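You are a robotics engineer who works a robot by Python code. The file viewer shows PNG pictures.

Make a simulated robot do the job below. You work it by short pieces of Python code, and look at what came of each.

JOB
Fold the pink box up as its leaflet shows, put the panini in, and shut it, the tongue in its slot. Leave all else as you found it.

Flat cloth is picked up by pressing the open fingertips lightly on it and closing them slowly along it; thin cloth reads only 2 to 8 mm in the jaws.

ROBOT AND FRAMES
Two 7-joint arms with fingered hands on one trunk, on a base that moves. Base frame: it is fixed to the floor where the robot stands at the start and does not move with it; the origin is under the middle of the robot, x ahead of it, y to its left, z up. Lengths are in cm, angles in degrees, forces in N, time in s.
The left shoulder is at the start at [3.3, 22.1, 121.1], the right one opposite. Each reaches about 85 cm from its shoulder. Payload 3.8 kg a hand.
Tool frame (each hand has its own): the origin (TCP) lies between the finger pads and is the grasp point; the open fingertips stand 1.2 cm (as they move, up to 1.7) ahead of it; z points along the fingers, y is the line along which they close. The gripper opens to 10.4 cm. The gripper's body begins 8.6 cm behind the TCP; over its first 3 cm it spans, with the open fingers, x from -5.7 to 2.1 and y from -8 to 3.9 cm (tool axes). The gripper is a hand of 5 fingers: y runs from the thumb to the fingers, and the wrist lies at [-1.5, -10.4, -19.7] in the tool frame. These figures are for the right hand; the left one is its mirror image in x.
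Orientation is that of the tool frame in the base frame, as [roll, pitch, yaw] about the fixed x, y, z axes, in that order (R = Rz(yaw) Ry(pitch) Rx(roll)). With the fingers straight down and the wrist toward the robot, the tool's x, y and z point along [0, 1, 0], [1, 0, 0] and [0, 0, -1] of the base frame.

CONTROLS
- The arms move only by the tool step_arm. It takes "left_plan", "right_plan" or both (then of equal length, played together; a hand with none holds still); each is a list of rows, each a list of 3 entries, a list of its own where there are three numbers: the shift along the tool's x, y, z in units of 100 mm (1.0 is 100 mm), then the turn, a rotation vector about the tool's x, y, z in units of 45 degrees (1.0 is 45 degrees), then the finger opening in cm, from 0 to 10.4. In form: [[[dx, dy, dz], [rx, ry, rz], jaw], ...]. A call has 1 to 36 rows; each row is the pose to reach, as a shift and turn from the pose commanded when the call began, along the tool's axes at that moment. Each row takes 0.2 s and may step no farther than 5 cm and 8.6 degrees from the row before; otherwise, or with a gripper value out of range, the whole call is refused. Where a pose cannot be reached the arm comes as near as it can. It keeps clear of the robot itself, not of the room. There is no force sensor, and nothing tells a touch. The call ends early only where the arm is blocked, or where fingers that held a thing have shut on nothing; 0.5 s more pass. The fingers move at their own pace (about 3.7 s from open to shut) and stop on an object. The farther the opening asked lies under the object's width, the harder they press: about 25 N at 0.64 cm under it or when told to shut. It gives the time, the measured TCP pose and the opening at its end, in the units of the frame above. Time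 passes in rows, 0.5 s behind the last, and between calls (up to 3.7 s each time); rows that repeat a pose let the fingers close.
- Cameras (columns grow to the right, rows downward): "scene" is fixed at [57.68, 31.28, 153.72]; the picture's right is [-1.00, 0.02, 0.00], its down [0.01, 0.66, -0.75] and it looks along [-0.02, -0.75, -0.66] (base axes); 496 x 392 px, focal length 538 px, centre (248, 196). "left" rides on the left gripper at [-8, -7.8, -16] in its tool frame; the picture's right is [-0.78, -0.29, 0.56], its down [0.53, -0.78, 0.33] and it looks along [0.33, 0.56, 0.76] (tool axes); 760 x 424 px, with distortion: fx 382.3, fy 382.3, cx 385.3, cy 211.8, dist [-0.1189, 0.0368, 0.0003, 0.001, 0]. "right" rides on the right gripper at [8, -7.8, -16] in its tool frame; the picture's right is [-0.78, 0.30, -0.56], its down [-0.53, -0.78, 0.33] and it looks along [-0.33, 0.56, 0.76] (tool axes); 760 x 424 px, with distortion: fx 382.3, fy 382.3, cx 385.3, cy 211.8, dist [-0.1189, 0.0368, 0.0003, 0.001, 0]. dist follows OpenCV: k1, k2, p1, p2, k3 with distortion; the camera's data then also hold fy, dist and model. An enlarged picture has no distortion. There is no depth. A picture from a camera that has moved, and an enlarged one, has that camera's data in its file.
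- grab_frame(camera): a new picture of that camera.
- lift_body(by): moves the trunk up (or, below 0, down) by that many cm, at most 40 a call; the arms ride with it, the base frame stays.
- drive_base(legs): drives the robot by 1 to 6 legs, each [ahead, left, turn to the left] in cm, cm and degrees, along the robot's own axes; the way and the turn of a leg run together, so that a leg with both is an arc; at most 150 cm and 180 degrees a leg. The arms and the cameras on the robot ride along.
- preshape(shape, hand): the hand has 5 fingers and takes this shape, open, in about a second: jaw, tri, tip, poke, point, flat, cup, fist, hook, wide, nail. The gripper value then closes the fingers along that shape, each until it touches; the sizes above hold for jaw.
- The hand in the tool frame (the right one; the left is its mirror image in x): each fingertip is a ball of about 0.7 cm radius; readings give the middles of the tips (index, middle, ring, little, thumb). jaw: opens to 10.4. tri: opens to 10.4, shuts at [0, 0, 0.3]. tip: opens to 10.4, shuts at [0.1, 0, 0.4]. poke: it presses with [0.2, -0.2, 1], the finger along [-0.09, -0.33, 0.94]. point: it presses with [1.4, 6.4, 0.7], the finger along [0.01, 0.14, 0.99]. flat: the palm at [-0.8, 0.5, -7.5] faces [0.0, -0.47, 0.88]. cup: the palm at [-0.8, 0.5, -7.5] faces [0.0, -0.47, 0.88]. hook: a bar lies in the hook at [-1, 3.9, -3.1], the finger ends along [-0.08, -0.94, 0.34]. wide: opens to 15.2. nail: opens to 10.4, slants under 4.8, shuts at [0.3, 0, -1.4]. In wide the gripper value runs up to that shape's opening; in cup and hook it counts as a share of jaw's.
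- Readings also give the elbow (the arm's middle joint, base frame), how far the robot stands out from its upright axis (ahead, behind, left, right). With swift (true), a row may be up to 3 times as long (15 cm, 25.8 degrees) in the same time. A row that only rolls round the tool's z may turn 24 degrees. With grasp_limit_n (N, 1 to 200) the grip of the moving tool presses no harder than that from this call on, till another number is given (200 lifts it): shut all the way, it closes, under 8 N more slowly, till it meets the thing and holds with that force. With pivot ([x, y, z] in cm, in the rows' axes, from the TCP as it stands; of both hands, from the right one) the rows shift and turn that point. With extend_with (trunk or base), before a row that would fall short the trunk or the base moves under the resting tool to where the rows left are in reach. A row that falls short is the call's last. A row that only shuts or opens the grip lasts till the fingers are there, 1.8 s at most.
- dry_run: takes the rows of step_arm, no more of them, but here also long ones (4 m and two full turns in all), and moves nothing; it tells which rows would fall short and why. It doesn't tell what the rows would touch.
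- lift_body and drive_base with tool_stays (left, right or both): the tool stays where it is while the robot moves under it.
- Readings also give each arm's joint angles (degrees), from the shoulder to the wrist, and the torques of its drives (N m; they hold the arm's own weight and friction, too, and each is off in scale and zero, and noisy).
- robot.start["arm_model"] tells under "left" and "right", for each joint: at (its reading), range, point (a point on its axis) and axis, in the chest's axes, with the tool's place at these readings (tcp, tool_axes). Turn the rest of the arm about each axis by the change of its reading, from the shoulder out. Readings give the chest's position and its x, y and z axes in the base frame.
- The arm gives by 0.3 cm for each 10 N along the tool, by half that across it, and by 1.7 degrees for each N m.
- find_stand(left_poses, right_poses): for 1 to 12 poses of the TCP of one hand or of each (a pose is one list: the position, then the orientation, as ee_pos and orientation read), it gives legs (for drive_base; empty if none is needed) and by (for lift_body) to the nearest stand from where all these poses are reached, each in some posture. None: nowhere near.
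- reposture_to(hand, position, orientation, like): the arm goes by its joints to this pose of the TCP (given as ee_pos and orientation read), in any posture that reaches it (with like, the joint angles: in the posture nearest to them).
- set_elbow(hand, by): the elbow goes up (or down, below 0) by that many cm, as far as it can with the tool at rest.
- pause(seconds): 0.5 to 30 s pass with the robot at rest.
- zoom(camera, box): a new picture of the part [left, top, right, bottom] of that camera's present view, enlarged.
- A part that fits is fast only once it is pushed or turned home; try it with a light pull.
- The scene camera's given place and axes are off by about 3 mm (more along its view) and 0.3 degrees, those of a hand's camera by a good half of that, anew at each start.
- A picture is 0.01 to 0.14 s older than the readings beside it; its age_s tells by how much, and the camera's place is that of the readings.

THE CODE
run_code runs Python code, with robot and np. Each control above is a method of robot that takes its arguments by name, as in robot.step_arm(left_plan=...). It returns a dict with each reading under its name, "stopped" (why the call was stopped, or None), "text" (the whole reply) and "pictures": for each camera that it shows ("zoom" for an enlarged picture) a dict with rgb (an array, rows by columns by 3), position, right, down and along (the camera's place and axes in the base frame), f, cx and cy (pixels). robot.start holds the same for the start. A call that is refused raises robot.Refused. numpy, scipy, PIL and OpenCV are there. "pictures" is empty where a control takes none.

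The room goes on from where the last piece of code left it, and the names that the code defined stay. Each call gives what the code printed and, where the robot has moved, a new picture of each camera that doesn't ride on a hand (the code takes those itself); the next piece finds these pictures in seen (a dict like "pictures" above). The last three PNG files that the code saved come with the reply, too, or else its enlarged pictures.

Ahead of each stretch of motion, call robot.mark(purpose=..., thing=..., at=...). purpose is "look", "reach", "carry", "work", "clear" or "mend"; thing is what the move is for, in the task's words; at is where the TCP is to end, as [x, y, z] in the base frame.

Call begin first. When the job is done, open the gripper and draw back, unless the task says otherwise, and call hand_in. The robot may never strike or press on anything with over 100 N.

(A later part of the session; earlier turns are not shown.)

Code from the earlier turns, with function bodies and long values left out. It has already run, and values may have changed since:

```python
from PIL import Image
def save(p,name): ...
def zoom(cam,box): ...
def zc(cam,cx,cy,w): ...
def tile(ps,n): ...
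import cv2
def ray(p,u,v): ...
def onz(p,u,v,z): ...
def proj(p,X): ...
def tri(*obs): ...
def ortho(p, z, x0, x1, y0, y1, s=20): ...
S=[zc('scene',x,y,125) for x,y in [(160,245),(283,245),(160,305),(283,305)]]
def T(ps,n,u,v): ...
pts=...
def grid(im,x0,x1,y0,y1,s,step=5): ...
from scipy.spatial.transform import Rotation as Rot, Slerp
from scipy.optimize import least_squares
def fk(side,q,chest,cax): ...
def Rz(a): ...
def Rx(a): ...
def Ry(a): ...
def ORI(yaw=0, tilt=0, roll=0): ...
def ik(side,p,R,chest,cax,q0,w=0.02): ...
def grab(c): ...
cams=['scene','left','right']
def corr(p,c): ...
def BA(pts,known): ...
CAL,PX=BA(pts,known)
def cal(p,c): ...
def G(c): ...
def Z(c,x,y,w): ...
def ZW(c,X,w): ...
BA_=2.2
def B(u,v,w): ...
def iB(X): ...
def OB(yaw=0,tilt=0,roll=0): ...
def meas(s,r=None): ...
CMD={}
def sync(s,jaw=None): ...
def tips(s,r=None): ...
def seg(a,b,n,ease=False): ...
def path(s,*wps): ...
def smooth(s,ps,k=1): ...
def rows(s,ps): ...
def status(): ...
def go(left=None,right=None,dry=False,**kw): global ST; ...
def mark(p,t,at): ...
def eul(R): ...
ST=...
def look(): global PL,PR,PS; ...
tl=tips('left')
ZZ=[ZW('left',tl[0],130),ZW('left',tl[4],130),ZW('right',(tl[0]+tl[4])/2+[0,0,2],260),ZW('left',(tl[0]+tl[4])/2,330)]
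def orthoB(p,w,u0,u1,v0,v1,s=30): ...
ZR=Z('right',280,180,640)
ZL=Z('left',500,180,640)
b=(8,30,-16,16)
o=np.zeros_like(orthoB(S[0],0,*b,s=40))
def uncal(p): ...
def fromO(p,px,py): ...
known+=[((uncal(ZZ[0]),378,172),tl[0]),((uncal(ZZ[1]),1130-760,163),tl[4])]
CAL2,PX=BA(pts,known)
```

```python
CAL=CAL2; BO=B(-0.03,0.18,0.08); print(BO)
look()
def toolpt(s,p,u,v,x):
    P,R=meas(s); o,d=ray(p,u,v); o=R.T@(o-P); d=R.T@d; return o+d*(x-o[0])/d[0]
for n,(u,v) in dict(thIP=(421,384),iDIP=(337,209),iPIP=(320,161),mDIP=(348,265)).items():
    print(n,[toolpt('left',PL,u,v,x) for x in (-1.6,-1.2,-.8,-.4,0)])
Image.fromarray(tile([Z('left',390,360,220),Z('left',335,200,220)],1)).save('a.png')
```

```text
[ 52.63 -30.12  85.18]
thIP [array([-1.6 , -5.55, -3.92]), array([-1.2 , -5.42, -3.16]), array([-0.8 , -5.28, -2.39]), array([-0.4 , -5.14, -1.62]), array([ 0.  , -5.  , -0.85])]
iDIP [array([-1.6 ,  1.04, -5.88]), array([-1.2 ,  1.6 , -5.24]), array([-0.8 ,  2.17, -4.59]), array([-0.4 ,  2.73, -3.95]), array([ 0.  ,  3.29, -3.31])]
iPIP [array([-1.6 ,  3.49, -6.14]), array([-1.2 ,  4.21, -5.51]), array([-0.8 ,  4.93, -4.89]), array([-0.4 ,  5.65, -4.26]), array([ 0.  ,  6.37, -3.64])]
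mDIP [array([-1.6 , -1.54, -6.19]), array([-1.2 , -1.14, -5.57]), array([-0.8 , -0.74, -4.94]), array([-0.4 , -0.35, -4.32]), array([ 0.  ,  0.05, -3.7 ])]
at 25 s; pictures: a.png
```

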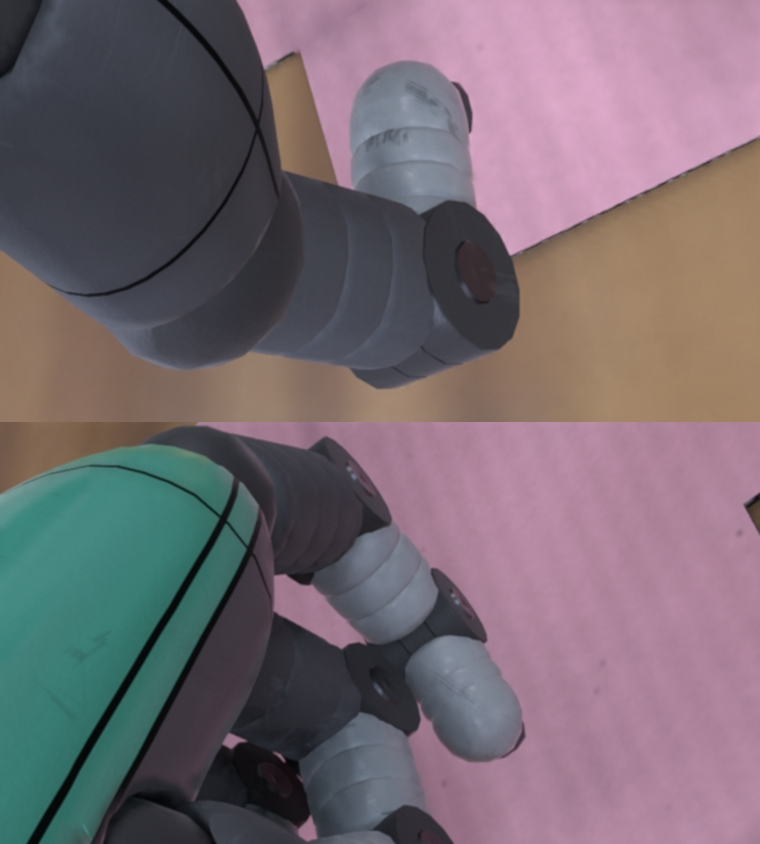

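```python
mark('reach','right side wall of the pink box',B(6,-13.3,0.1))
go(left=path('left',(B(6,10.4,0.3),None,None,5),(B(6,10.4,-0.45),None,None,4)),right=path('right',(B(6,-13.3,0.1),OB(90,4),4.5,9,1)))
look()
```

```text
t 27.4 stopped None chest [9.1, -29.95, 121.29]
left tcp [ 5.94 10.33 -0.59] err [-0.06 -0.07 -0.14] [ 0.1 -0.1 -0.1] jaw 4.5 idx [5.9  7.35 0.79] th [ 5.85 13.33  0.87]
   tips [[-0.03, 2.98, -1.39], [0.86, -0.39, -4.72], [2.53, -0.73, -5.5], [3.6, -0.83, -6.23], [-0.09, -3.0, -1.45]]
   q [40.0, 31.8, -38.4, 87.3, 75.9, -78.5, -57.9] tau [13.7, 2.26, 5.49, 5.14, 0.85, 0.38, -0.08] elbow [30.13, 6.11, 101.17]
right tcp [  5.97 -13.28   0.13] err [-0.03  0.02  0.03] [-0.09 -0.3  -0.  ] jaw 4.07 idx [  5.83 -10.72   1.6 ] th [  5.9  -16.05   1.28]
   tips [[0.13, 2.65, -1.29], [-0.88, -0.35, -4.9], [-2.5, -0.69, -5.71], [-3.75, -0.83, -6.31], [0.07, -2.69, -1.34]]
   q [55.9, 42.9, -61.2, 81.5, 100.7, -67.7, -68.9] tau [12.43, 3.42, 7.85, 3.54, 0.6, 0.33, 0.03] elbow [31.74, -70.09, 107.65]
at 27 s; pictures: scene, a.png
```

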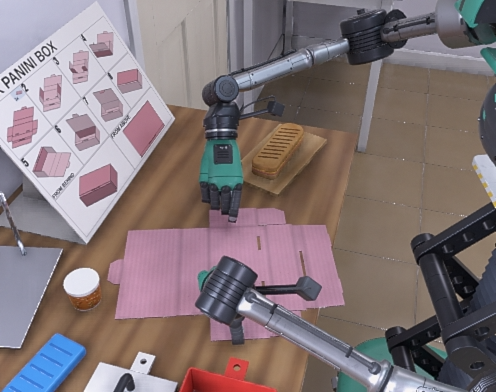

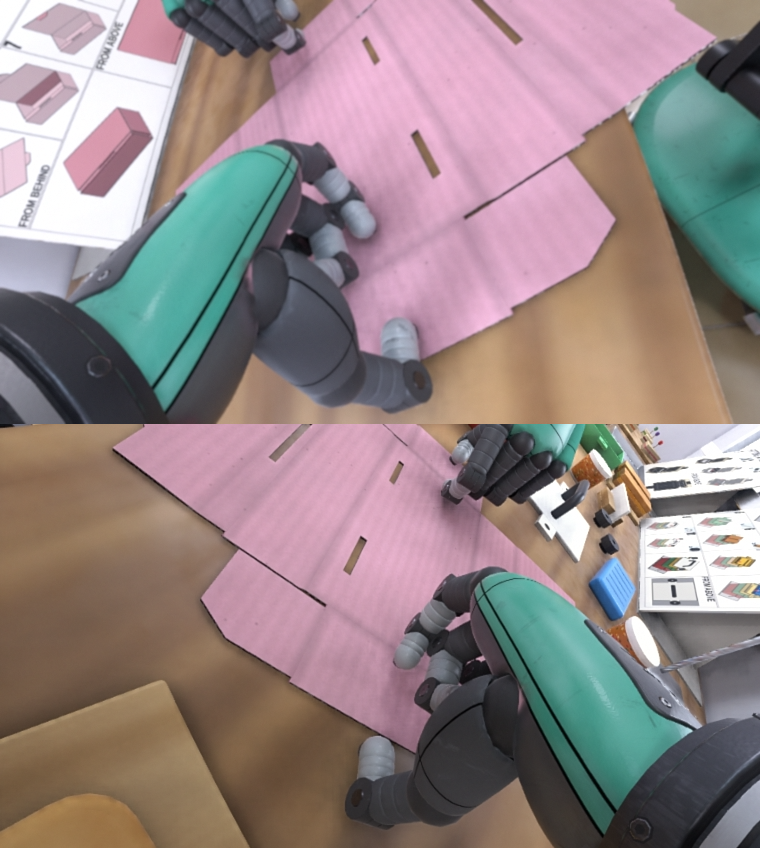

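```python
def jac(s,r):
    q=np.array(r[s+'_joint angles']); ch=np.array(r['chest position']); p0,R0_,_=fk(s,q,ch,r['chest axes']); J=[]
    for i in range(7):
        d=np.zeros(7); d[i]=.01; J.append((fk(s,q+d,ch,r['chest axes'])[0]-p0)/100/np.radians(.01))
    return np.array(J)
def force(s,ref):
    dt=np.array(ST[s+'_joint torques'])-np.array(ref[s+'_joint torques']); w=1/np.array([.4,.4,.3,.3,.1,.1,.05])
    return np.linalg.lstsq(jac(s,ST)*w[:,None],-dt*w,rcond=None)[0]@Rz(BA_)
REF=ST
go(left=path('left',(B(6,10.4,-0.75),None,None,3)),right=path('right',(B(6,-13.1,-0.75),None,None,3)))
print(force('left',REF),force('right',REF))
```

```text
t 28.5 stopped None chest [9.01, -29.89, 121.4]
left tcp [ 6.01 10.5  -0.55] err [0.01 0.1  0.2 ] [ 0.01 -0.2  -0.1 ] jaw 4.51 idx [5.97 7.52 0.84] th [ 5.92 13.5   0.9 ]
   tips [[-0.03, 2.98, -1.39], [0.86, -0.39, -4.72], [2.53, -0.73, -5.5], [3.6, -0.83, -6.23], [-0.09, -3.0, -1.45]]
   q [40.0, 31.7, -38.4, 86.9, 75.9, -78.3, -58.2] tau [12.01, 2.02, 4.64, 4.36, 0.61, 0.23, -0.01] elbow [30.13, 5.94, 101.49]
right tcp [  6.12 -13.08  -0.69] err [0.12 0.02 0.06] [-0.09 -0.3  -0.  ] jaw 4.41 idx [  5.98 -10.19   0.93] th [  6.03 -16.17   0.56]
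   tips [[0.13, 3.0, -1.42], [-0.86, -0.24, -4.7], [-2.47, -0.7, -5.61], [-3.72, -0.87, -6.19], [0.08, -2.99, -1.46]]
   q [55.4, 42.1, -61.3, 80.3, 100.3, -67.3, -69.6] tau [12.13, 2.71, 6.39, 3.06, 0.3, 0.51, -0.08] elbow [32.12, -69.82, 107.4]
[0.35 0.42 3.14] [-1.24 -1.19  3.51]
at 28 s; pictures: scene
```

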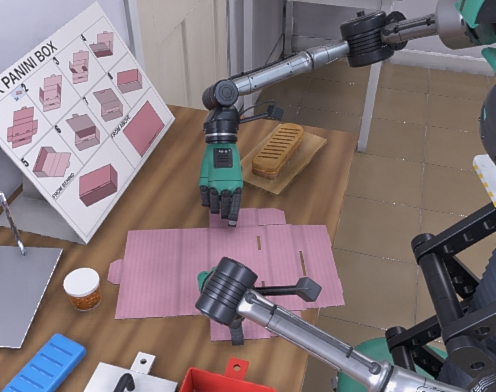

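```python
mark('work','right side wall of the pink box',B(6,-11.5,-0.72))
go(left=path('left',(B(6,10.4,-0.92),None,None,2)),right=path('right',(B(6,-11.5,-0.72),None,None,7)))
print(force('left',REF),force('right',REF)); look()
Image.fromarray(tile([ZW('right',tips('right')[4],160),ZW('left',tips('right')[4],160)],1)).save('b.png')
```

```text
t 30.3 stopped None chest [8.97, -29.91, 121.51]
left tcp [ 6.02 10.46 -0.55] err [0.02 0.06 0.37] [-0.2  -0.11 -0.  ] jaw 4.46 idx [5.99 7.52 0.83] th [ 5.93 13.46  0.89]
   tips [[-0.03, 2.94, -1.37], [0.86, -0.39, -4.72], [2.53, -0.73, -5.5], [3.6, -0.83, -6.23], [-0.09, -3.0, -1.45]]
   q [39.9, 31.6, -38.4, 86.7, 76.0, -78.2, -58.5] tau [10.99, 3.28, 3.6, 3.18, 0.07, 0.25, -0.14] elbow [30.13, 5.94, 101.49]
right tcp [  5.87 -11.71  -0.7 ] err [-0.12 -0.22  0.02] [-0.09 -0.3  -0.  ] jaw 4.58 idx [ 5.73 -8.82  0.92] th [  5.71 -14.89   0.55]
   tips [[0.13, 3.0, -1.42], [-0.86, -0.24, -4.7], [-2.47, -0.7, -5.61], [-3.72, -0.87, -6.19], [0.16, -3.09, -1.46]]
   q [56.4, 41.2, -63.2, 80.9, 100.1, -65.8, -68.0] tau [11.8, 1.78, 7.42, 4.12, 1.0, 0.3, 0.0] elbow [32.38, -69.34, 107.55]
[-0.9  -0.14  6.95] [ 0.67 -2.42  0.79]
at 30 s; pictures: scene, a.png, b.png
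```

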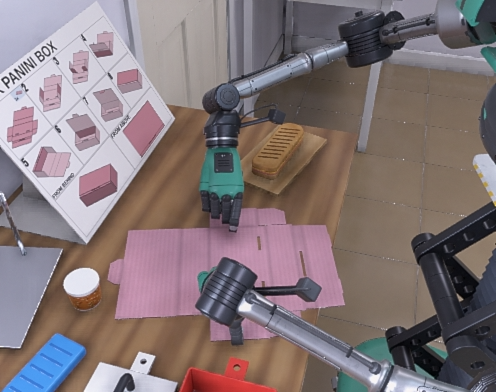

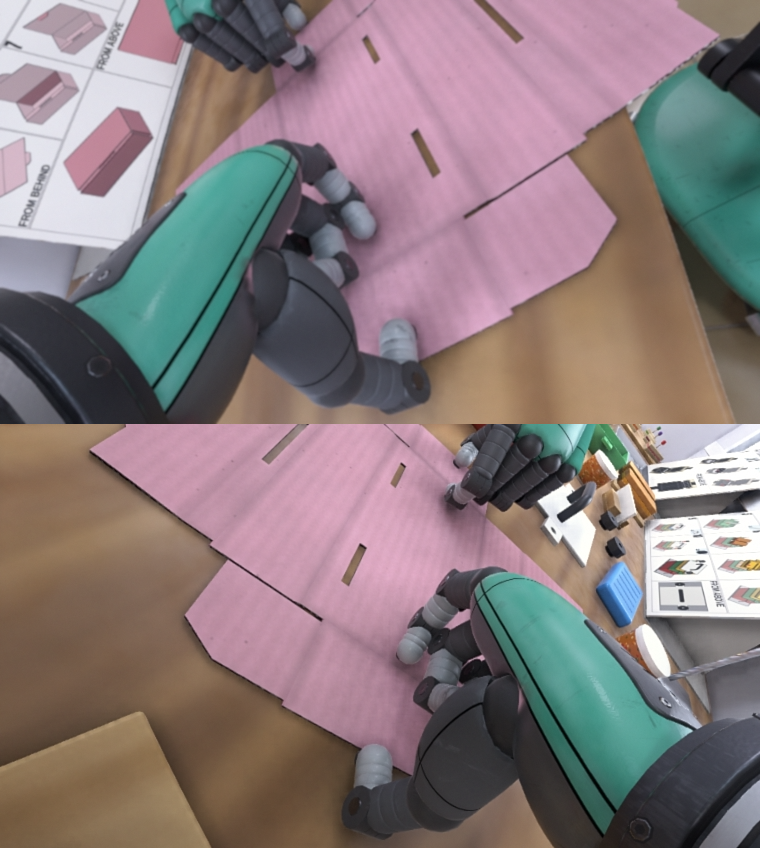

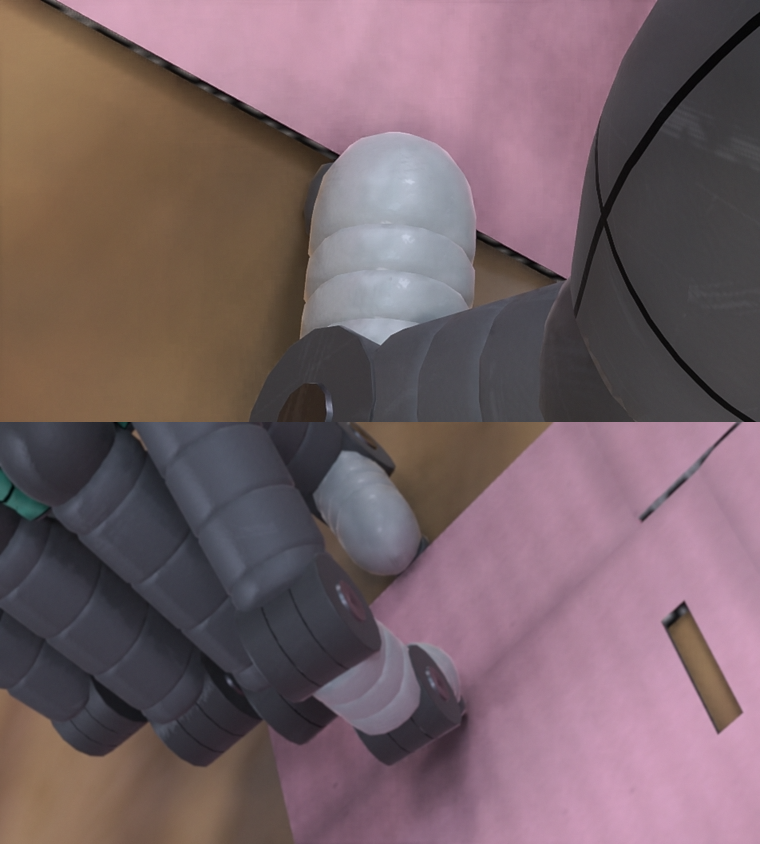

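```python
def arcR(th): 
    t=np.radians(th); return B(6,-11.5+4.93*(1-np.cos(t)),-0.72+4.93*np.sin(t)-0.15*np.sin(t))
mark('work','right side wall of the pink box',arcR(32))
go(right=[(arcR(t),OB(90,4),4.5) for t in (2,5,9,14,20,26,32)])
print(force('left',REF),force('right',REF)); look()
Image.fromarray(tile([ZW('right',tips('right')[4],260),ZW('left',tips('right')[4],200)],1)).save('b.png')
```

```text
t 32.1 stopped None chest [8.97, -29.91, 121.51]
left tcp [ 5.95 10.58 -0.65] err [-0.06  0.18  0.27] [-0.1 -0.1 -0. ] jaw 4.47 idx [5.92 7.64 0.73] th [ 5.85 13.58  0.79]
   tips [[-0.03, 2.94, -1.37], [0.86, -0.39, -4.72], [2.53, -0.73, -5.5], [3.6, -0.83, -6.23], [-0.09, -3.0, -1.45]]
   q [39.9, 31.7, -38.3, 86.6, 76.0, -78.2, -58.6] tau [10.51, 1.83, 2.68, 3.96, 0.61, 0.4, -0.09] elbow [29.98, 5.82, 101.49]
right tcp [  6.01 -11.04   1.82] err [ 0.02 -0.29  0.01] [-0.09 -0.2  -0.  ] jaw 4.48 idx [ 5.87 -8.14  3.44] th [  5.89 -14.14   3.14]
   tips [[0.13, 3.0, -1.42], [-0.86, -0.24, -4.7], [-2.47, -0.7, -5.61], [-3.72, -0.87, -6.19], [0.11, -3.01, -1.53]]
   q [58.1, 41.5, -62.6, 83.5, 99.7, -67.3, -64.4] tau [12.88, -0.56, 7.45, 4.62, 1.18, 0.77, 0.04] elbow [32.84, -69.6, 108.21]
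[-0.02  2.81  7.5 ] [-0.63 -5.35  1.02]
at 32 s; pictures: scene, a.png, b.png
```

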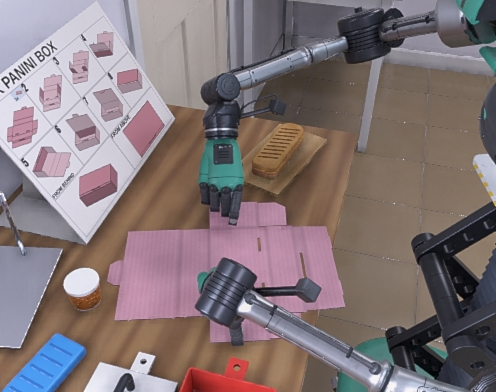

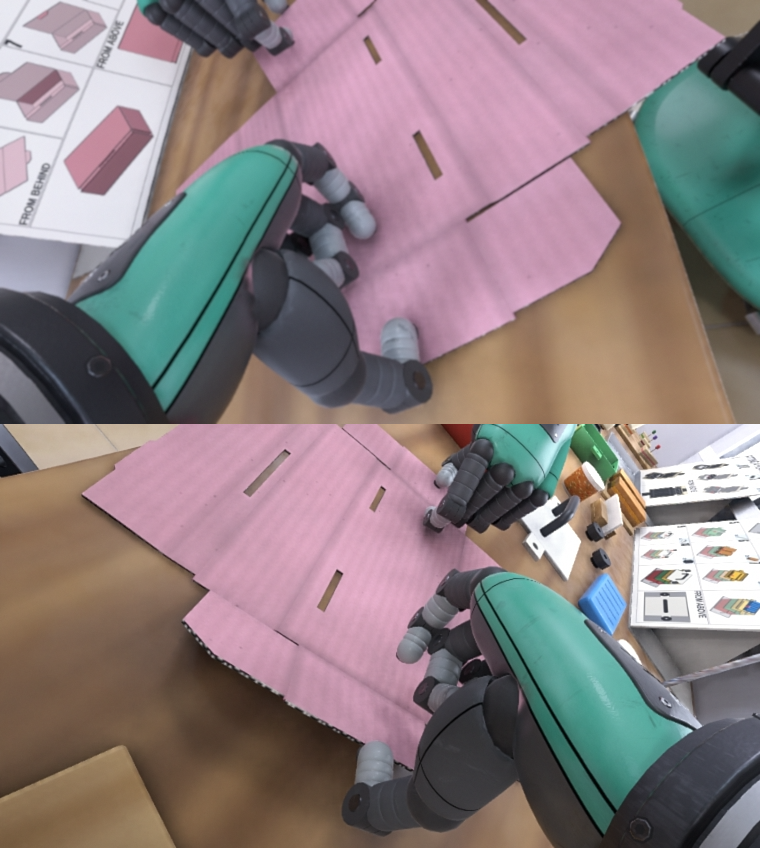

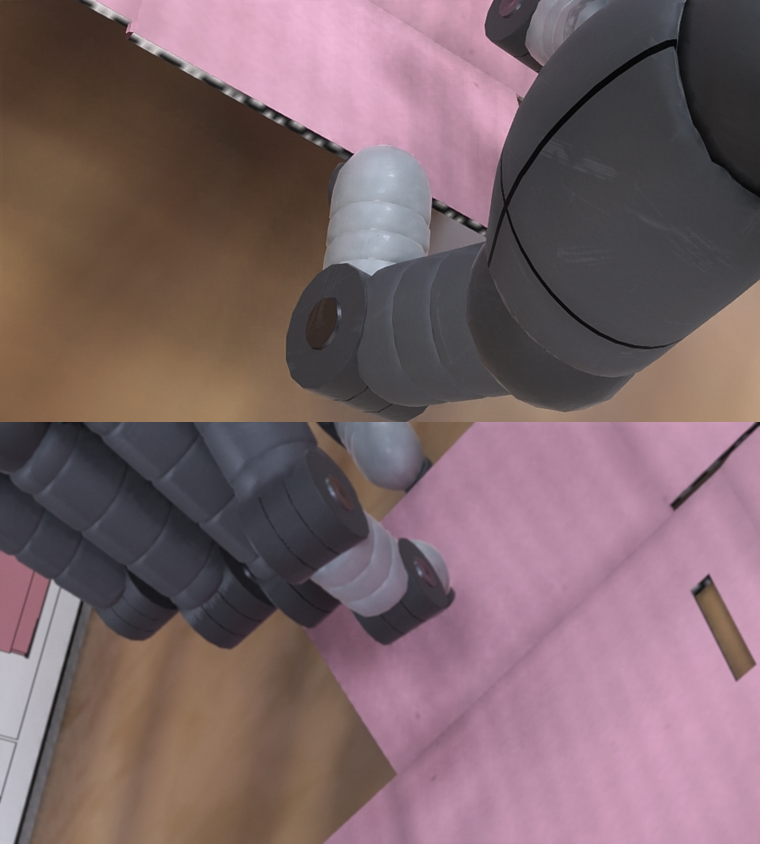

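```python
def H(axis,ang,pt):
    M=np.eye(4); R=Rot.from_rotvec(np.array(axis,float)*np.radians(ang)).as_matrix(); pt=np.array([pt[0],pt[1],-.09]); M[:3,:3]=R; M[:3,3]=pt-R@pt; return M
POLY=dict(base=[(0,9.62),(10.42,9.62),(10.42,-9.62),(0,-9.62)],
 sL=[(1.27,9.62),(1.27,14.53),(10.25,14.53),(10.25,9.62)],eL=[(1.27,9.86),(-3.8,9.86),(-3.8,13.3),(-2.0,14.3),(1.27,14.3)],
 front=[(0,9.72),(-4.85,9.72),(-4.85,-9.72),(0,-9.72)],rim=[(-4.85,9.43),(-6.35,9.43),(-6.35,-9.43),(-4.85,-9.43)],
 inner=[(-6.35,9.43),(-11.05,9.1),(-11.05,6.85),(-11.25,6.65),(-11.25,3.8),(-11.05,3.6),(-11.05,-3.6),(-11.25,-3.8),(-11.25,-6.65),(-11.05,-6.85),(-11.05,-9.1),(-6.35,-9.43)],
 back=[(10.42,9.68),(15.45,9.68),(15.45,-9.68),(10.42,-9.68)],lid=[(15.45,9.77),(25.08,9.77),(25.08,-9.77),(15.45,-9.77)],
 tong=[(25.08,2.75),(26.05,2.75),(27.3,1.83),(27.3,-1.83),(26.05,-2.75),(25.08,-2.75)])
POLY['sR']=[(u,-v) for u,v in POLY['sL']]; POLY['eR']=[(u,-v) for u,v in POLY['eL']]
HOLES=[('base',[(1.28,3.52),(1.28,6.9),(1.78,6.9),(1.78,3.52)]),('base',[(1.28,-3.52),(1.28,-6.9),(1.78,-6.9),(1.78,-3.52)]),('rim',[(-5.35,2.9),(-5.82,2.9),(-5.82,-2.9),(-5.35,-2.9)])]
M=dict(du=0,dv=0.2,dw=0,yaw=0,pitch=0,roll=0,sL=0,sR=30,eL=0,eR=0,front=0,rim=0,inner=0,back=0,lid=0,tong=0)
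def frames(m):
    F={}; b=np.eye(4); b[:3,:3]=Rz(BA_+m['yaw'])@Ry(m['pitch'])@Rx(m['roll']); b[:3,3]=B(m['du'],m['dv'],m['dw']); F['base']=b
    F['sL']=b@H([1,0,0],m['sL'],(0,9.62)); F['sR']=b@H([-1,0,0],m['sR'],(0,-9.62))
    F['eL']=F['sL']@H([0,1,0],m['eL'],(1.27,0)); F['eR']=F['sR']@H([0,1,0],m['eR'],(1.27,0))
    F['front']=b@H([0,1,0],m['front'],(0,0)); F['rim']=F['front']@H([0,1,0],m['rim'],(-4.85,0)); F['inner']=F['rim']@H([0,1,0],m['inner'],(-6.35,0))
    F['back']=b@H([0,-1,0],m['back'],(10.42,0)); F['lid']=F['back']@H([0,-1,0],m['lid'],(15.45,0)); F['tong']=F['lid']@H([0,-1,0],m['tong'],(25.08,0))
    return F
def W(k,u,v,w=0,m=None): return (frames(m or M)[k]@[u,v,w,1])[:3]
def over(p,m=None):
    F=frames(m or M); im=p['rgb'].astype(np.uint8).copy()
    for k,pl in list(POLY.items())+HOLES:
        P=np.array([(F[k]@[u,v,0,1])[:3] for u,v in pl+pl[:1]])
        for a,b in zip(P[:-1],P[1:]):
            X=np.linspace(a,b,8); d=X-p['position']; ok=(d@p['along'])>.55*np.linalg.norm(d,axis=1)
            if ok.sum()>1: cv2.polylines(im,[((proj(p,X[ok])-.5)*16).astype(np.int32)],False,(0,255,0),1,cv2.LINE_AA,4)
    return im
def fit(obs,free,prior=True):
    sg=dict(du=1,dv=1,dw=.3,yaw=5,pitch=3,roll=3)
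    def f(x):
        m=dict(M); m.update(zip(free,x)); F=frames(m); r=[]
        for k,uv,p,px in obs:
            X=(F[k]@[uv[0],uv[1],uv[2] if len(uv)>2 else 0,1])[:3]; o,d=ray(p,*px); e=X-o; r.append(e-d*(e@d))
        r.append([(x[i]-M[k])/sg.get(k,60)*.08 for i,k in enumerate(free)]); return np.concatenate(r)
    r=least_squares(f,[M[k] for k in free]); M.update(zip(free,map(float,r.x)))
    print({k:round(M[k],2) for k in free},'res',np.linalg.norm(r.fun[:3*len(obs)].reshape(-1,3),axis=1))
TH={'right':np.array([.1,-3,-1.46]),'left':np.array([-.1,-3,-1.46])}
def sidept(sg,th,r,n,u=6):
    t=np.radians(th); return W('base',u,sg*(9.62+r*np.cos(t)+n*np.sin(t)),-.09+r*np.sin(t)-n*np.cos(t))
Rr=OB(90,4)
seq=[(40,5.72,-.28),(50,5.75,-.12),(60,5.75,.1),(68,5.6,.5),(76,5.2,.8),(85,4.6,.88),(95,4.1,.88),(105,4.0,.88),(113,4.0,.88),(115,4,.88),(105,4,.88),(90,4,.88),(75,4,.88)]
pr=[(sidept(-1,*a)-Rr@TH['right'],Rr,4.5) for a in seq]
print([iB(p[0]) for p in pr], iB(CMD['right'][0]))
mark('work','right side wall of the pink box',pr[-1][0]); go(right=pr)
print(force('left',REF),force('right',REF)); look(); M['sR']=85
Image.fromarray(tile([over(PL),over(PR)],1)).save('b.png')
```

```text
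[array([  6.1 , -10.53,   2.55]), array([ 6.1 , -9.93,  3.14]), array([ 6.1 , -9.29,  3.59]), array([ 6.1 , -8.89,  3.67]), array([ 6.1 , -8.36,  3.51]), array([ 6.1 , -7.6 ,  3.17]), array([ 6.1 , -6.84,  2.82]), array([ 6.1 , -6.14,  2.75]), array([ 6.1 , -5.57,  2.69]), array([ 6.1 , -5.43,  2.66]), array([ 6.1 , -6.14,  2.75]), array([ 6.1 , -7.21,  2.66]), array([ 6.1 , -8.21,  2.3 ])] [  6.   -10.75   1.81]
t 35.2 stopped None chest [9.12, -29.9, 121.5]
left tcp [ 5.95 10.59 -0.64] err [-0.06  0.19  0.28] [-0.09 -0.2  -0.1 ] jaw 4.5 idx [5.85 7.6  0.76] th [ 5.86 13.59  0.8 ]
   tips [[-0.09, 2.99, -1.4], [0.86, -0.39, -4.72], [2.53, -0.73, -5.5], [3.6, -0.83, -6.23], [-0.09, -3.0, -1.45]]
   q [39.9, 31.7, -38.3, 86.8, 76.0, -78.3, -58.4] tau [10.55, 2.34, 3.0, 3.85, 0.42, 0.24, -0.03] elbow [30.07, 6.16, 100.96]
right tcp [ 6.04 -8.21  2.23] err [-0.06  0.   -0.07] [ 0.01 -0.3   0.  ] jaw 4.48 idx [ 5.9  -5.31  3.86] th [  5.92 -11.32   3.55]
   tips [[0.13, 3.0, -1.42], [-0.86, -0.24, -4.7], [-2.47, -0.7, -5.61], [-3.72, -0.87, -6.19], [0.11, -3.01, -1.53]]
   q [59.7, 38.8, -64.2, 83.9, 98.4, -66.1, -61.2] tau [13.67, 2.44, 8.04, 2.84, 0.66, 0.32, -0.06] elbow [33.51, -68.49, 108.13]
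[0.25 1.51 6.99] [-0.48 -0.01 -0.66]
at 35 s; pictures: scene, a.png, b.png
```

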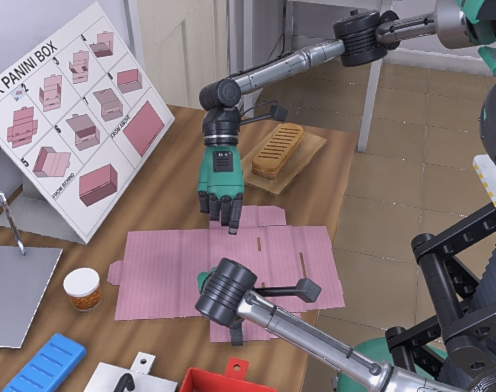

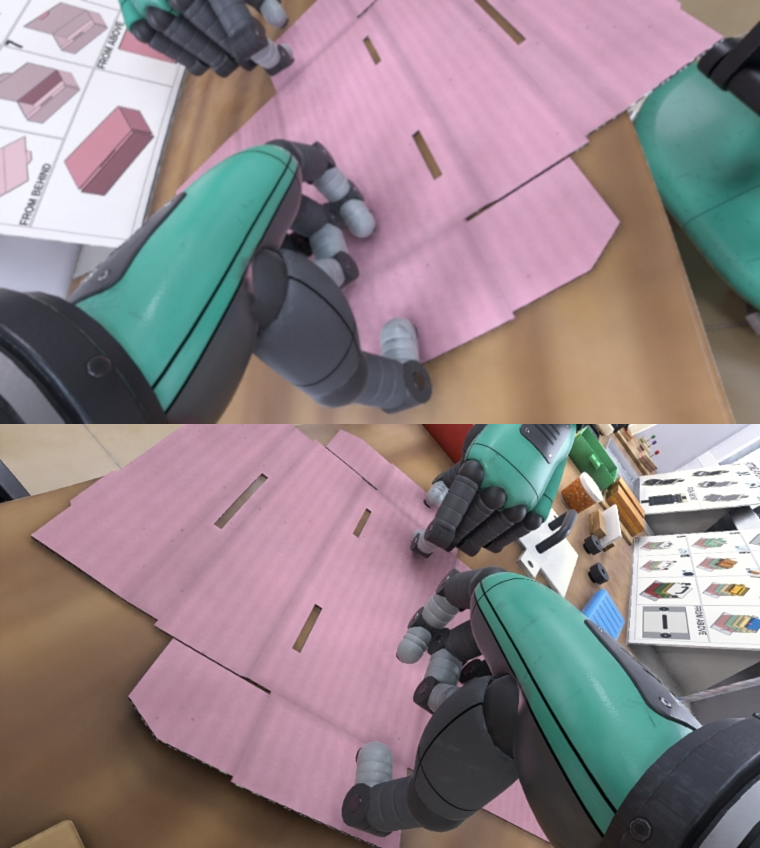

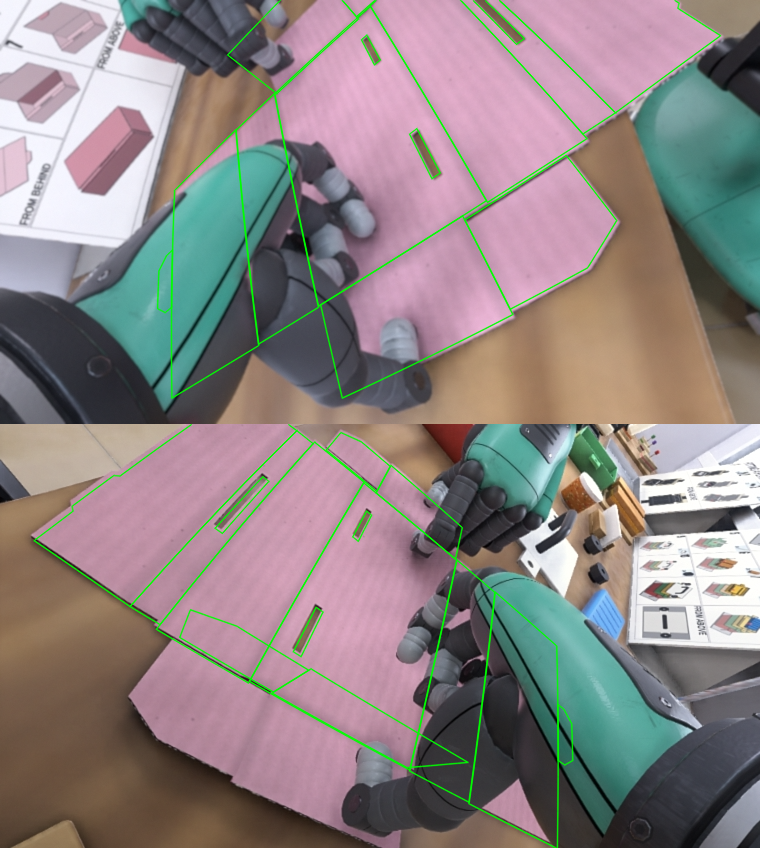

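```python
M['sR']=15
fit([('sR',(1.27,-14.53),PR,(231,780-424)),('eR',(-3.8,-13.3),PR,(129,696-424)),('eR',(-2,-14.3),PR,(158,740-424)),('inner',(-11.05,-9.1),PR,(32,538-424)),('inner',(-11.05,9.1),PL,(723,37)),('sL',(1.27,14.53),PL,(515,319)),('eL',(-3.8,13.3),PL,(620,222)),('front',(-4.85,-9.72),PR,(155,627-424))],['du','dv','yaw','sR'])
print(iB(W('sR',6,-14.53,-.18)))
z=Z('right',260,320,360); Image.fromarray(over(z)).save('a.png')
```

```text
{'du': -0.09, 'dv': 0.28, 'yaw': -0.25, 'sR': 12.96} res [0.03 0.05 0.04 0.07 0.05 0.12 0.03 0.04]
[  5.84 -14.18   0.92]
at 35 s; pictures: a.png
```

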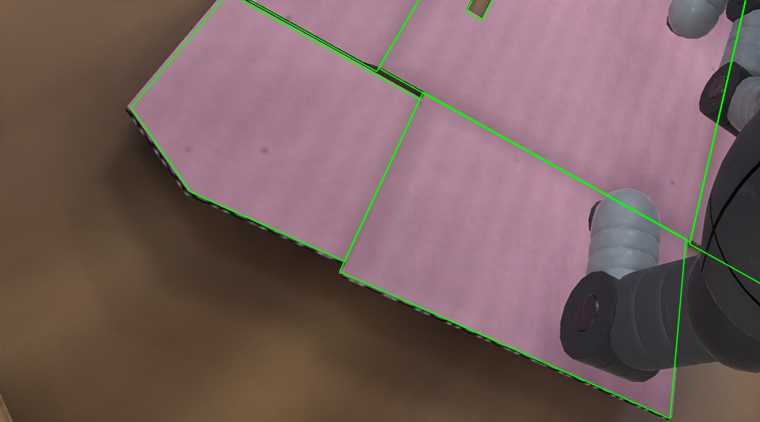

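```python
pr=path('right',(B(5.9,-11.4,2.0),None,None,2),(B(5.9,-12.25,1.0),None,None,1),(B(5.9,-12.25,-.55),None,None,3))
seq=[(13,5.55,.5),(19,5.3,.66),(28,5.05,.8),(39,4.7,.88),(52,4.3,.88),(65,4.0,.88),(80,3.9,.88),(95,3.9,.88),(108,3.9,.88),(118,3.9,.88),(120,3.9,.88)]
pr+=[(sidept(-1,*a)-Rr@TH['right'],Rr,4.5) for a in seq]
mark('mend','right side wall of the pink box',pr[-1][0]); go(right=pr)
print(force('left',REF),force('right',REF)); look(); M['sR']=120
Image.fromarray(tile([over(PL),over(PR)],1)).save('b.png')
```

```text
t 39.1 stopped None chest [8.89, -29.87, 121.48]
left tcp [ 5.95 10.53 -0.61] err [-0.06  0.13  0.31] [-0.49 -0.22 -0.  ] jaw 4.47 idx [5.85 7.55 0.82] th [ 5.84 13.67  0.85]
   tips [[-0.09, 2.99, -1.4], [0.86, -0.39, -4.72], [2.53, -0.73, -5.5], [3.6, -0.83, -6.23], [-0.1, -3.13, -1.49]]
   q [39.8, 31.7, -38.2, 86.7, 76.2, -78.2, -58.6] tau [9.88, 2.52, 3.01, 3.19, 0.21, 0.1, -0.08] elbow [30.05, 5.96, 101.36]
right tcp [ 5.85 -5.2   2.52] err [-0.11 -0.11  0.04] [ 0.11 -0.3  -0.1 ] jaw 4.51 idx [ 5.72 -2.31  4.15] th [ 5.73 -8.31  3.83]
   tips [[0.13, 3.0, -1.42], [-0.86, -0.24, -4.7], [-2.47, -0.7, -5.61], [-3.72, -0.87, -6.19], [0.11, -3.01, -1.53]]
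   q [60.4, 35.4, -65.3, 83.8, 96.2, -65.0, -57.7] tau [13.5, 0.92, 7.86, 3.46, 0.53, 0.69, -0.02] elbow [34.64, -66.61, 107.76]
[0.17 0.88 8.18] [-1.63 -2.43  0.82]
at 39 s; pictures: scene, a.png, b.png
```

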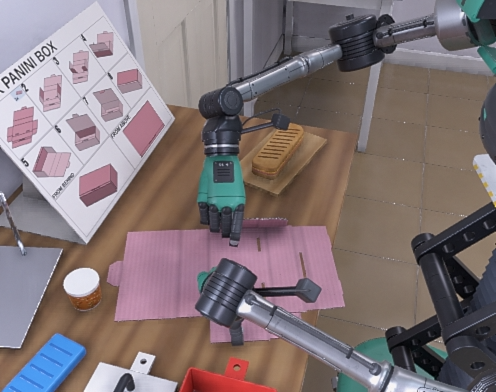

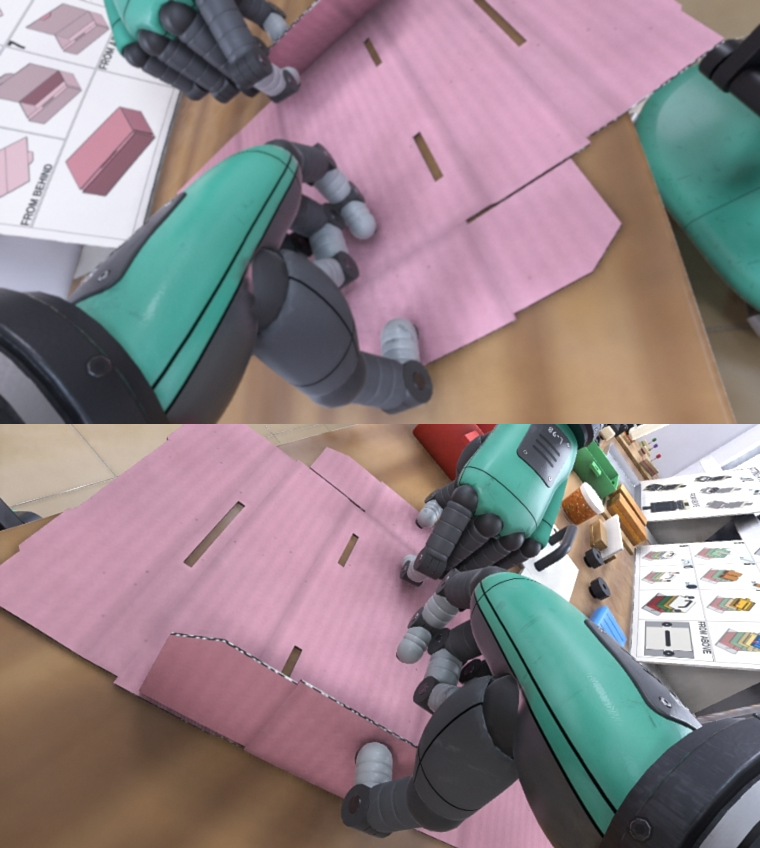

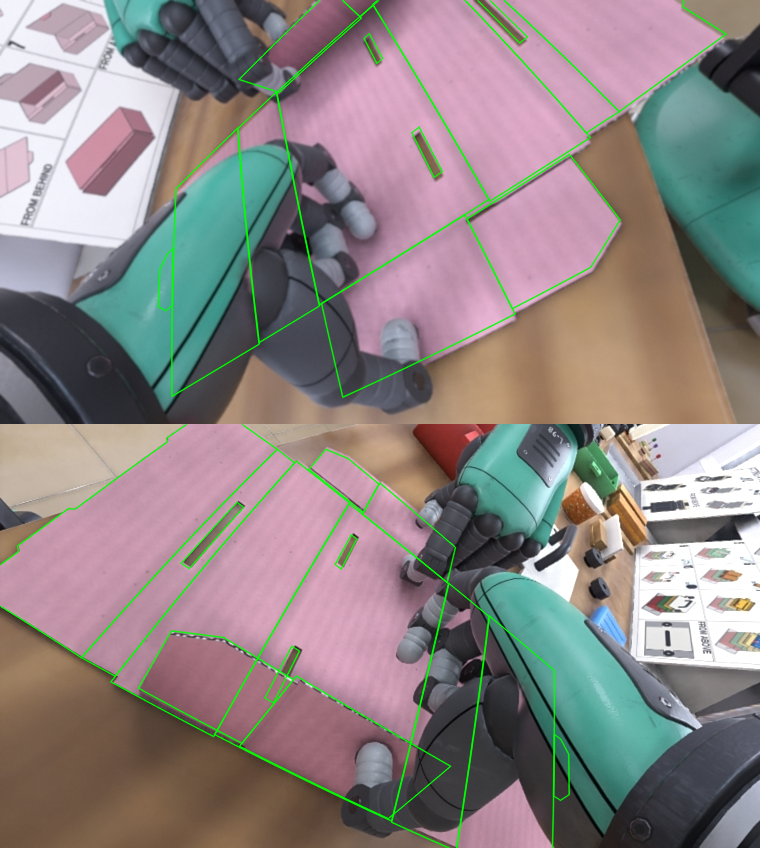

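```python
pr=[(sidept(-1,*a)-Rr@TH['right'],Rr,4.5) for a in [(110,3.9,.88),(96,4.0,.88),(82,4.1,.88),(72,4.2,.88)]]
mark('clear','right side wall of the pink box',pr[-1][0]); go(right=pr)
look(); M['sR']=88
Image.fromarray(tile([over(PL),over(PR)],1)).save('b.png')
```

```text
t 40.4 stopped None chest [8.91, -29.86, 121.48]
left tcp [ 5.95 10.56 -0.64] err [-0.06  0.16  0.28] [-0.5  -0.12 -0.1 ] jaw 4.5 idx [5.85 7.58 0.79] th [ 5.84 13.55  0.85]
   tips [[-0.09, 2.99, -1.4], [0.86, -0.39, -4.72], [2.53, -0.73, -5.5], [3.6, -0.83, -6.23], [-0.11, -2.98, -1.52]]
   q [39.9, 31.7, -38.3, 86.7, 76.1, -78.2, -58.6] tau [9.84, 2.25, 2.68, 3.45, 0.34, 0.24, -0.1] elbow [30.05, 5.96, 101.36]
right tcp [ 5.97 -8.46  2.33] err [ 0.01 -0.05 -0.06] [ 0.01 -0.3   0.  ] jaw 4.48 idx [ 5.83 -5.57  3.96] th [  5.85 -11.57   3.65]
   tips [[0.13, 3.0, -1.42], [-0.86, -0.24, -4.7], [-2.47, -0.7, -5.61], [-3.72, -0.87, -6.19], [0.11, -3.01, -1.53]]
   q [59.1, 39.1, -63.4, 84.0, 98.3, -66.6, -61.4] tau [13.42, 1.44, 7.78, 3.05, 0.59, 0.39, 0.01] elbow [33.45, -68.42, 108.0]
at 40 s; pictures: scene, a.png, b.png
```

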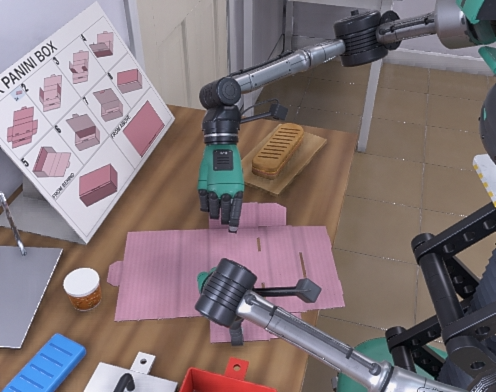

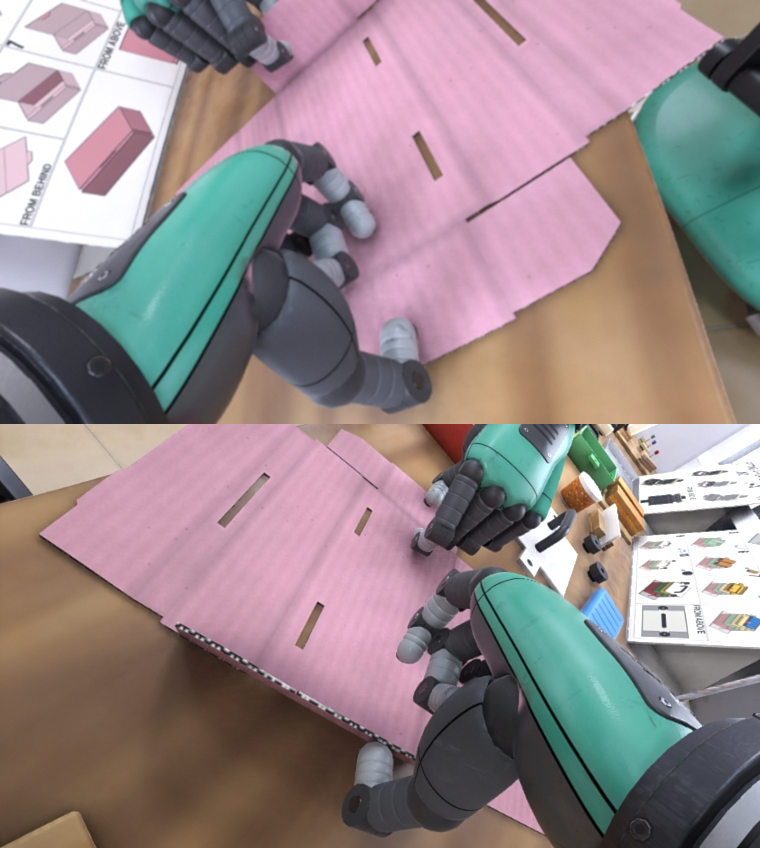

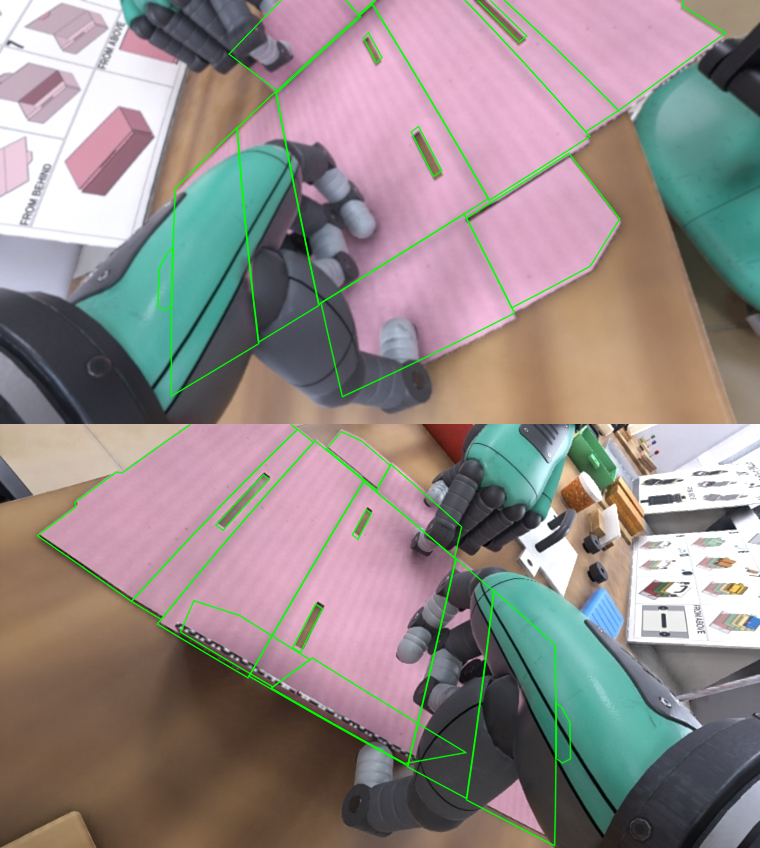

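```python
z1=ZW('right',tips('right')[4],200); z2=ZW('left',tips('right')[4],130)
Image.fromarray(tile([z1,z2],1)).save('a.png')
fit([('sR',(1.27,-14.53,-.09),PR,(298,693-424)),('eR',(-3.8,-13.3,-.09),PR,(177,626-424))],['sR'])
```

```text
{'sR': 70.63} res [0.14 0.06]
at 40 s; pictures: a.png
```

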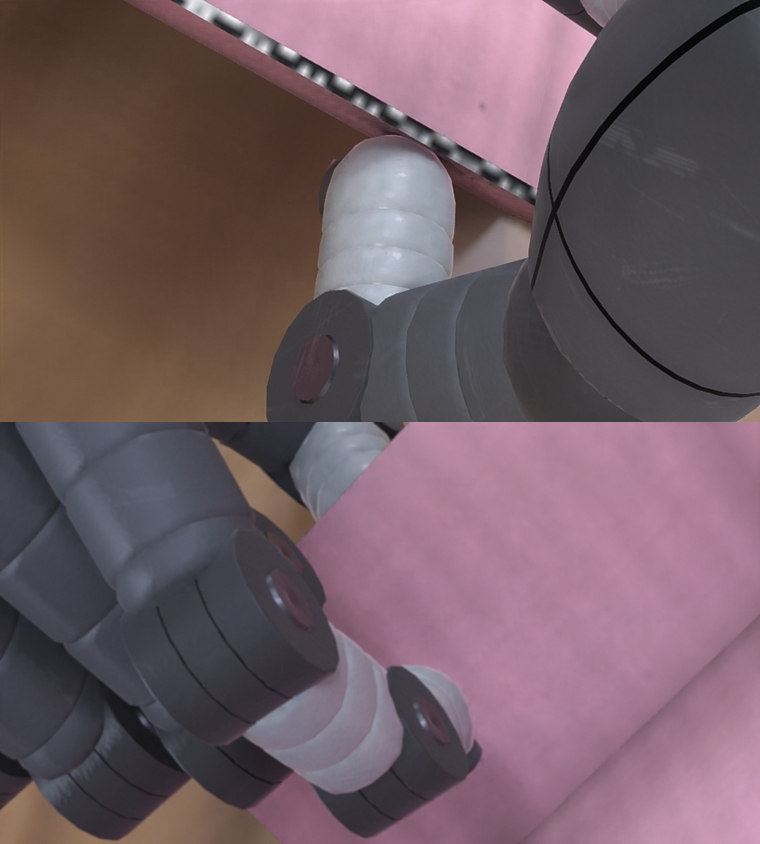

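```python
pr=[(sidept(-1,*a)-Rr@TH['right'],Rr,4.5) for a in [(62,4.2,.88),(50,4.2,.88)]]
mark('clear','right side wall of the pink box',pr[-1][0]); go(right=pr)
look(); M['sR']=60
Image.fromarray(tile([over(PL),over(PR)],1)).save('b.png')
```

```text
t 41.2 stopped None chest [8.91, -29.86, 121.48]
left tcp [ 5.95 10.56 -0.65] err [-0.06  0.16  0.27] [-0.29 -0.21 -0.1 ] jaw 4.56 idx [5.85 7.58 0.77] th [ 5.84 13.55  0.85]
   tips [[-0.09, 2.99, -1.4], [0.86, -0.39, -4.72], [2.53, -0.73, -5.5], [3.6, -0.83, -6.23], [-0.11, -2.98, -1.52]]
   q [39.9, 31.7, -38.3, 86.7, 76.1, -78.2, -58.6] tau [9.91, 2.08, 3.27, 3.15, 0.31, 0.26, -0.08] elbow [30.05, 5.96, 101.36]
right tcp [ 5.94 -9.6   1.28] err [-0.01  0.05 -0.03] [ 0.01 -0.3  -0.1 ] jaw 4.48 idx [ 5.81 -6.71  2.91] th [  5.82 -12.71   2.6 ]
   tips [[0.13, 3.0, -1.42], [-0.86, -0.24, -4.7], [-2.47, -0.7, -5.61], [-3.72, -0.87, -6.19], [0.11, -3.01, -1.53]]
   q [57.8, 40.0, -63.0, 83.4, 98.7, -66.3, -63.6] tau [12.81, 2.5, 7.9, 3.46, 0.65, 0.28, -0.01] elbow [33.01, -68.57, 107.82]
at 41 s; pictures: scene, a.png, b.png
```

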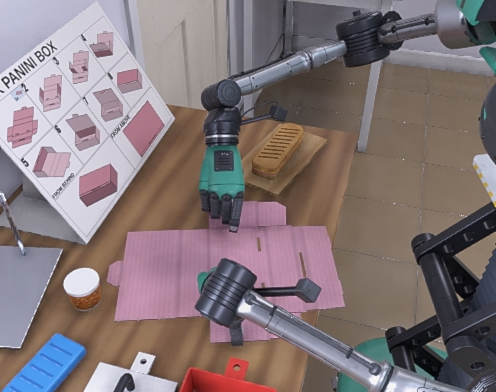

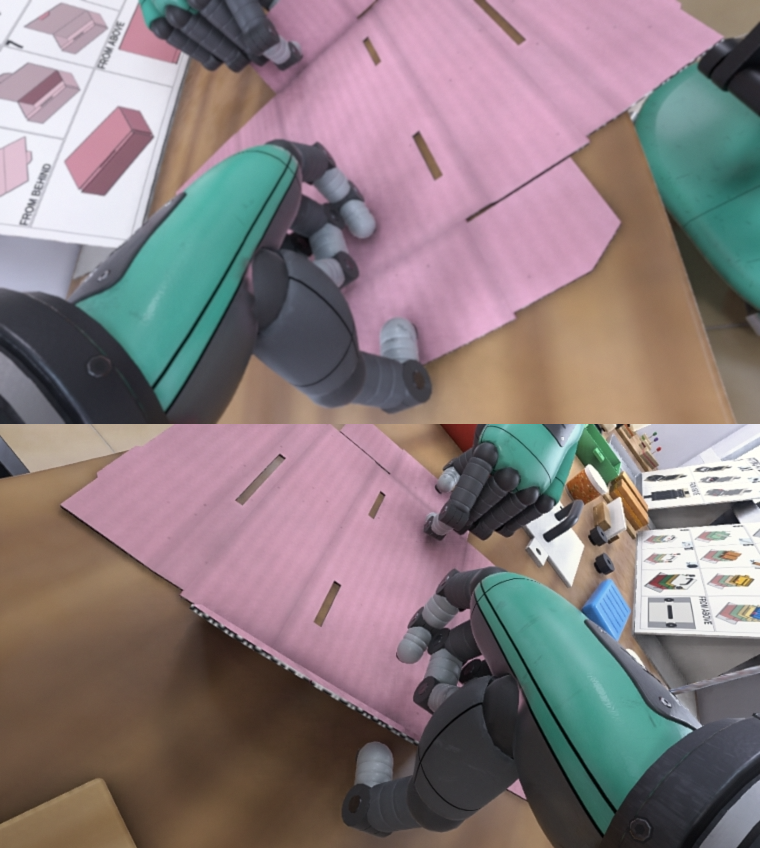

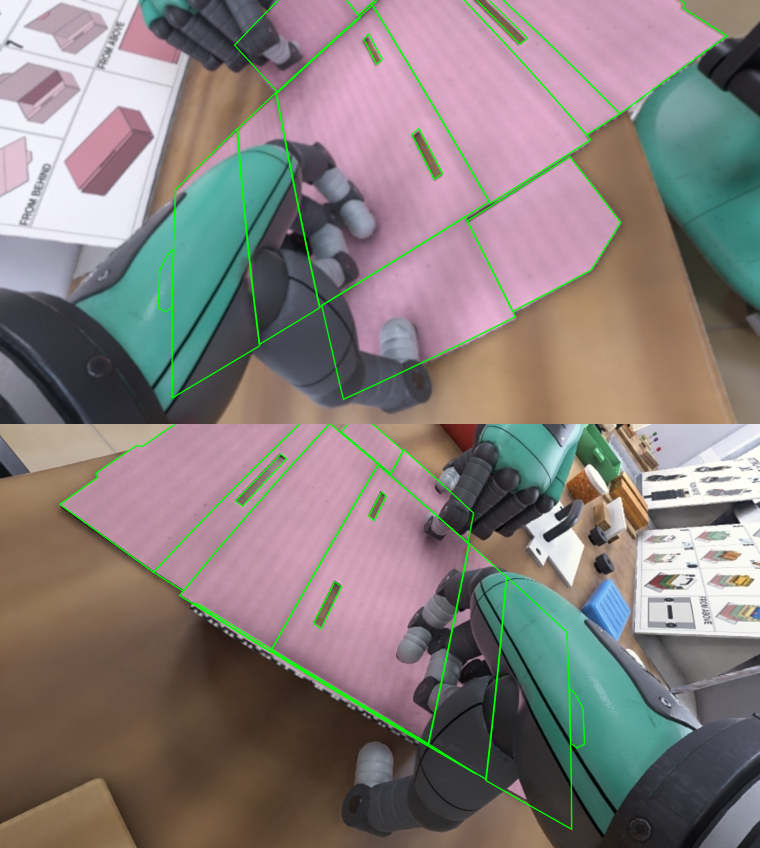

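```python
z1=Z('right',300,260,300); z2=ZW('left',tips('right')[4],130); z3=Z('scene',262,212,80)
M['sR']=53
Image.fromarray(tile([z1,over(z1),z2,over(z2)],2)).save('a.png'); Image.fromarray(over(z3)).save('b.png')
```

```text
at 41 s; pictures: a.png, b.png
```

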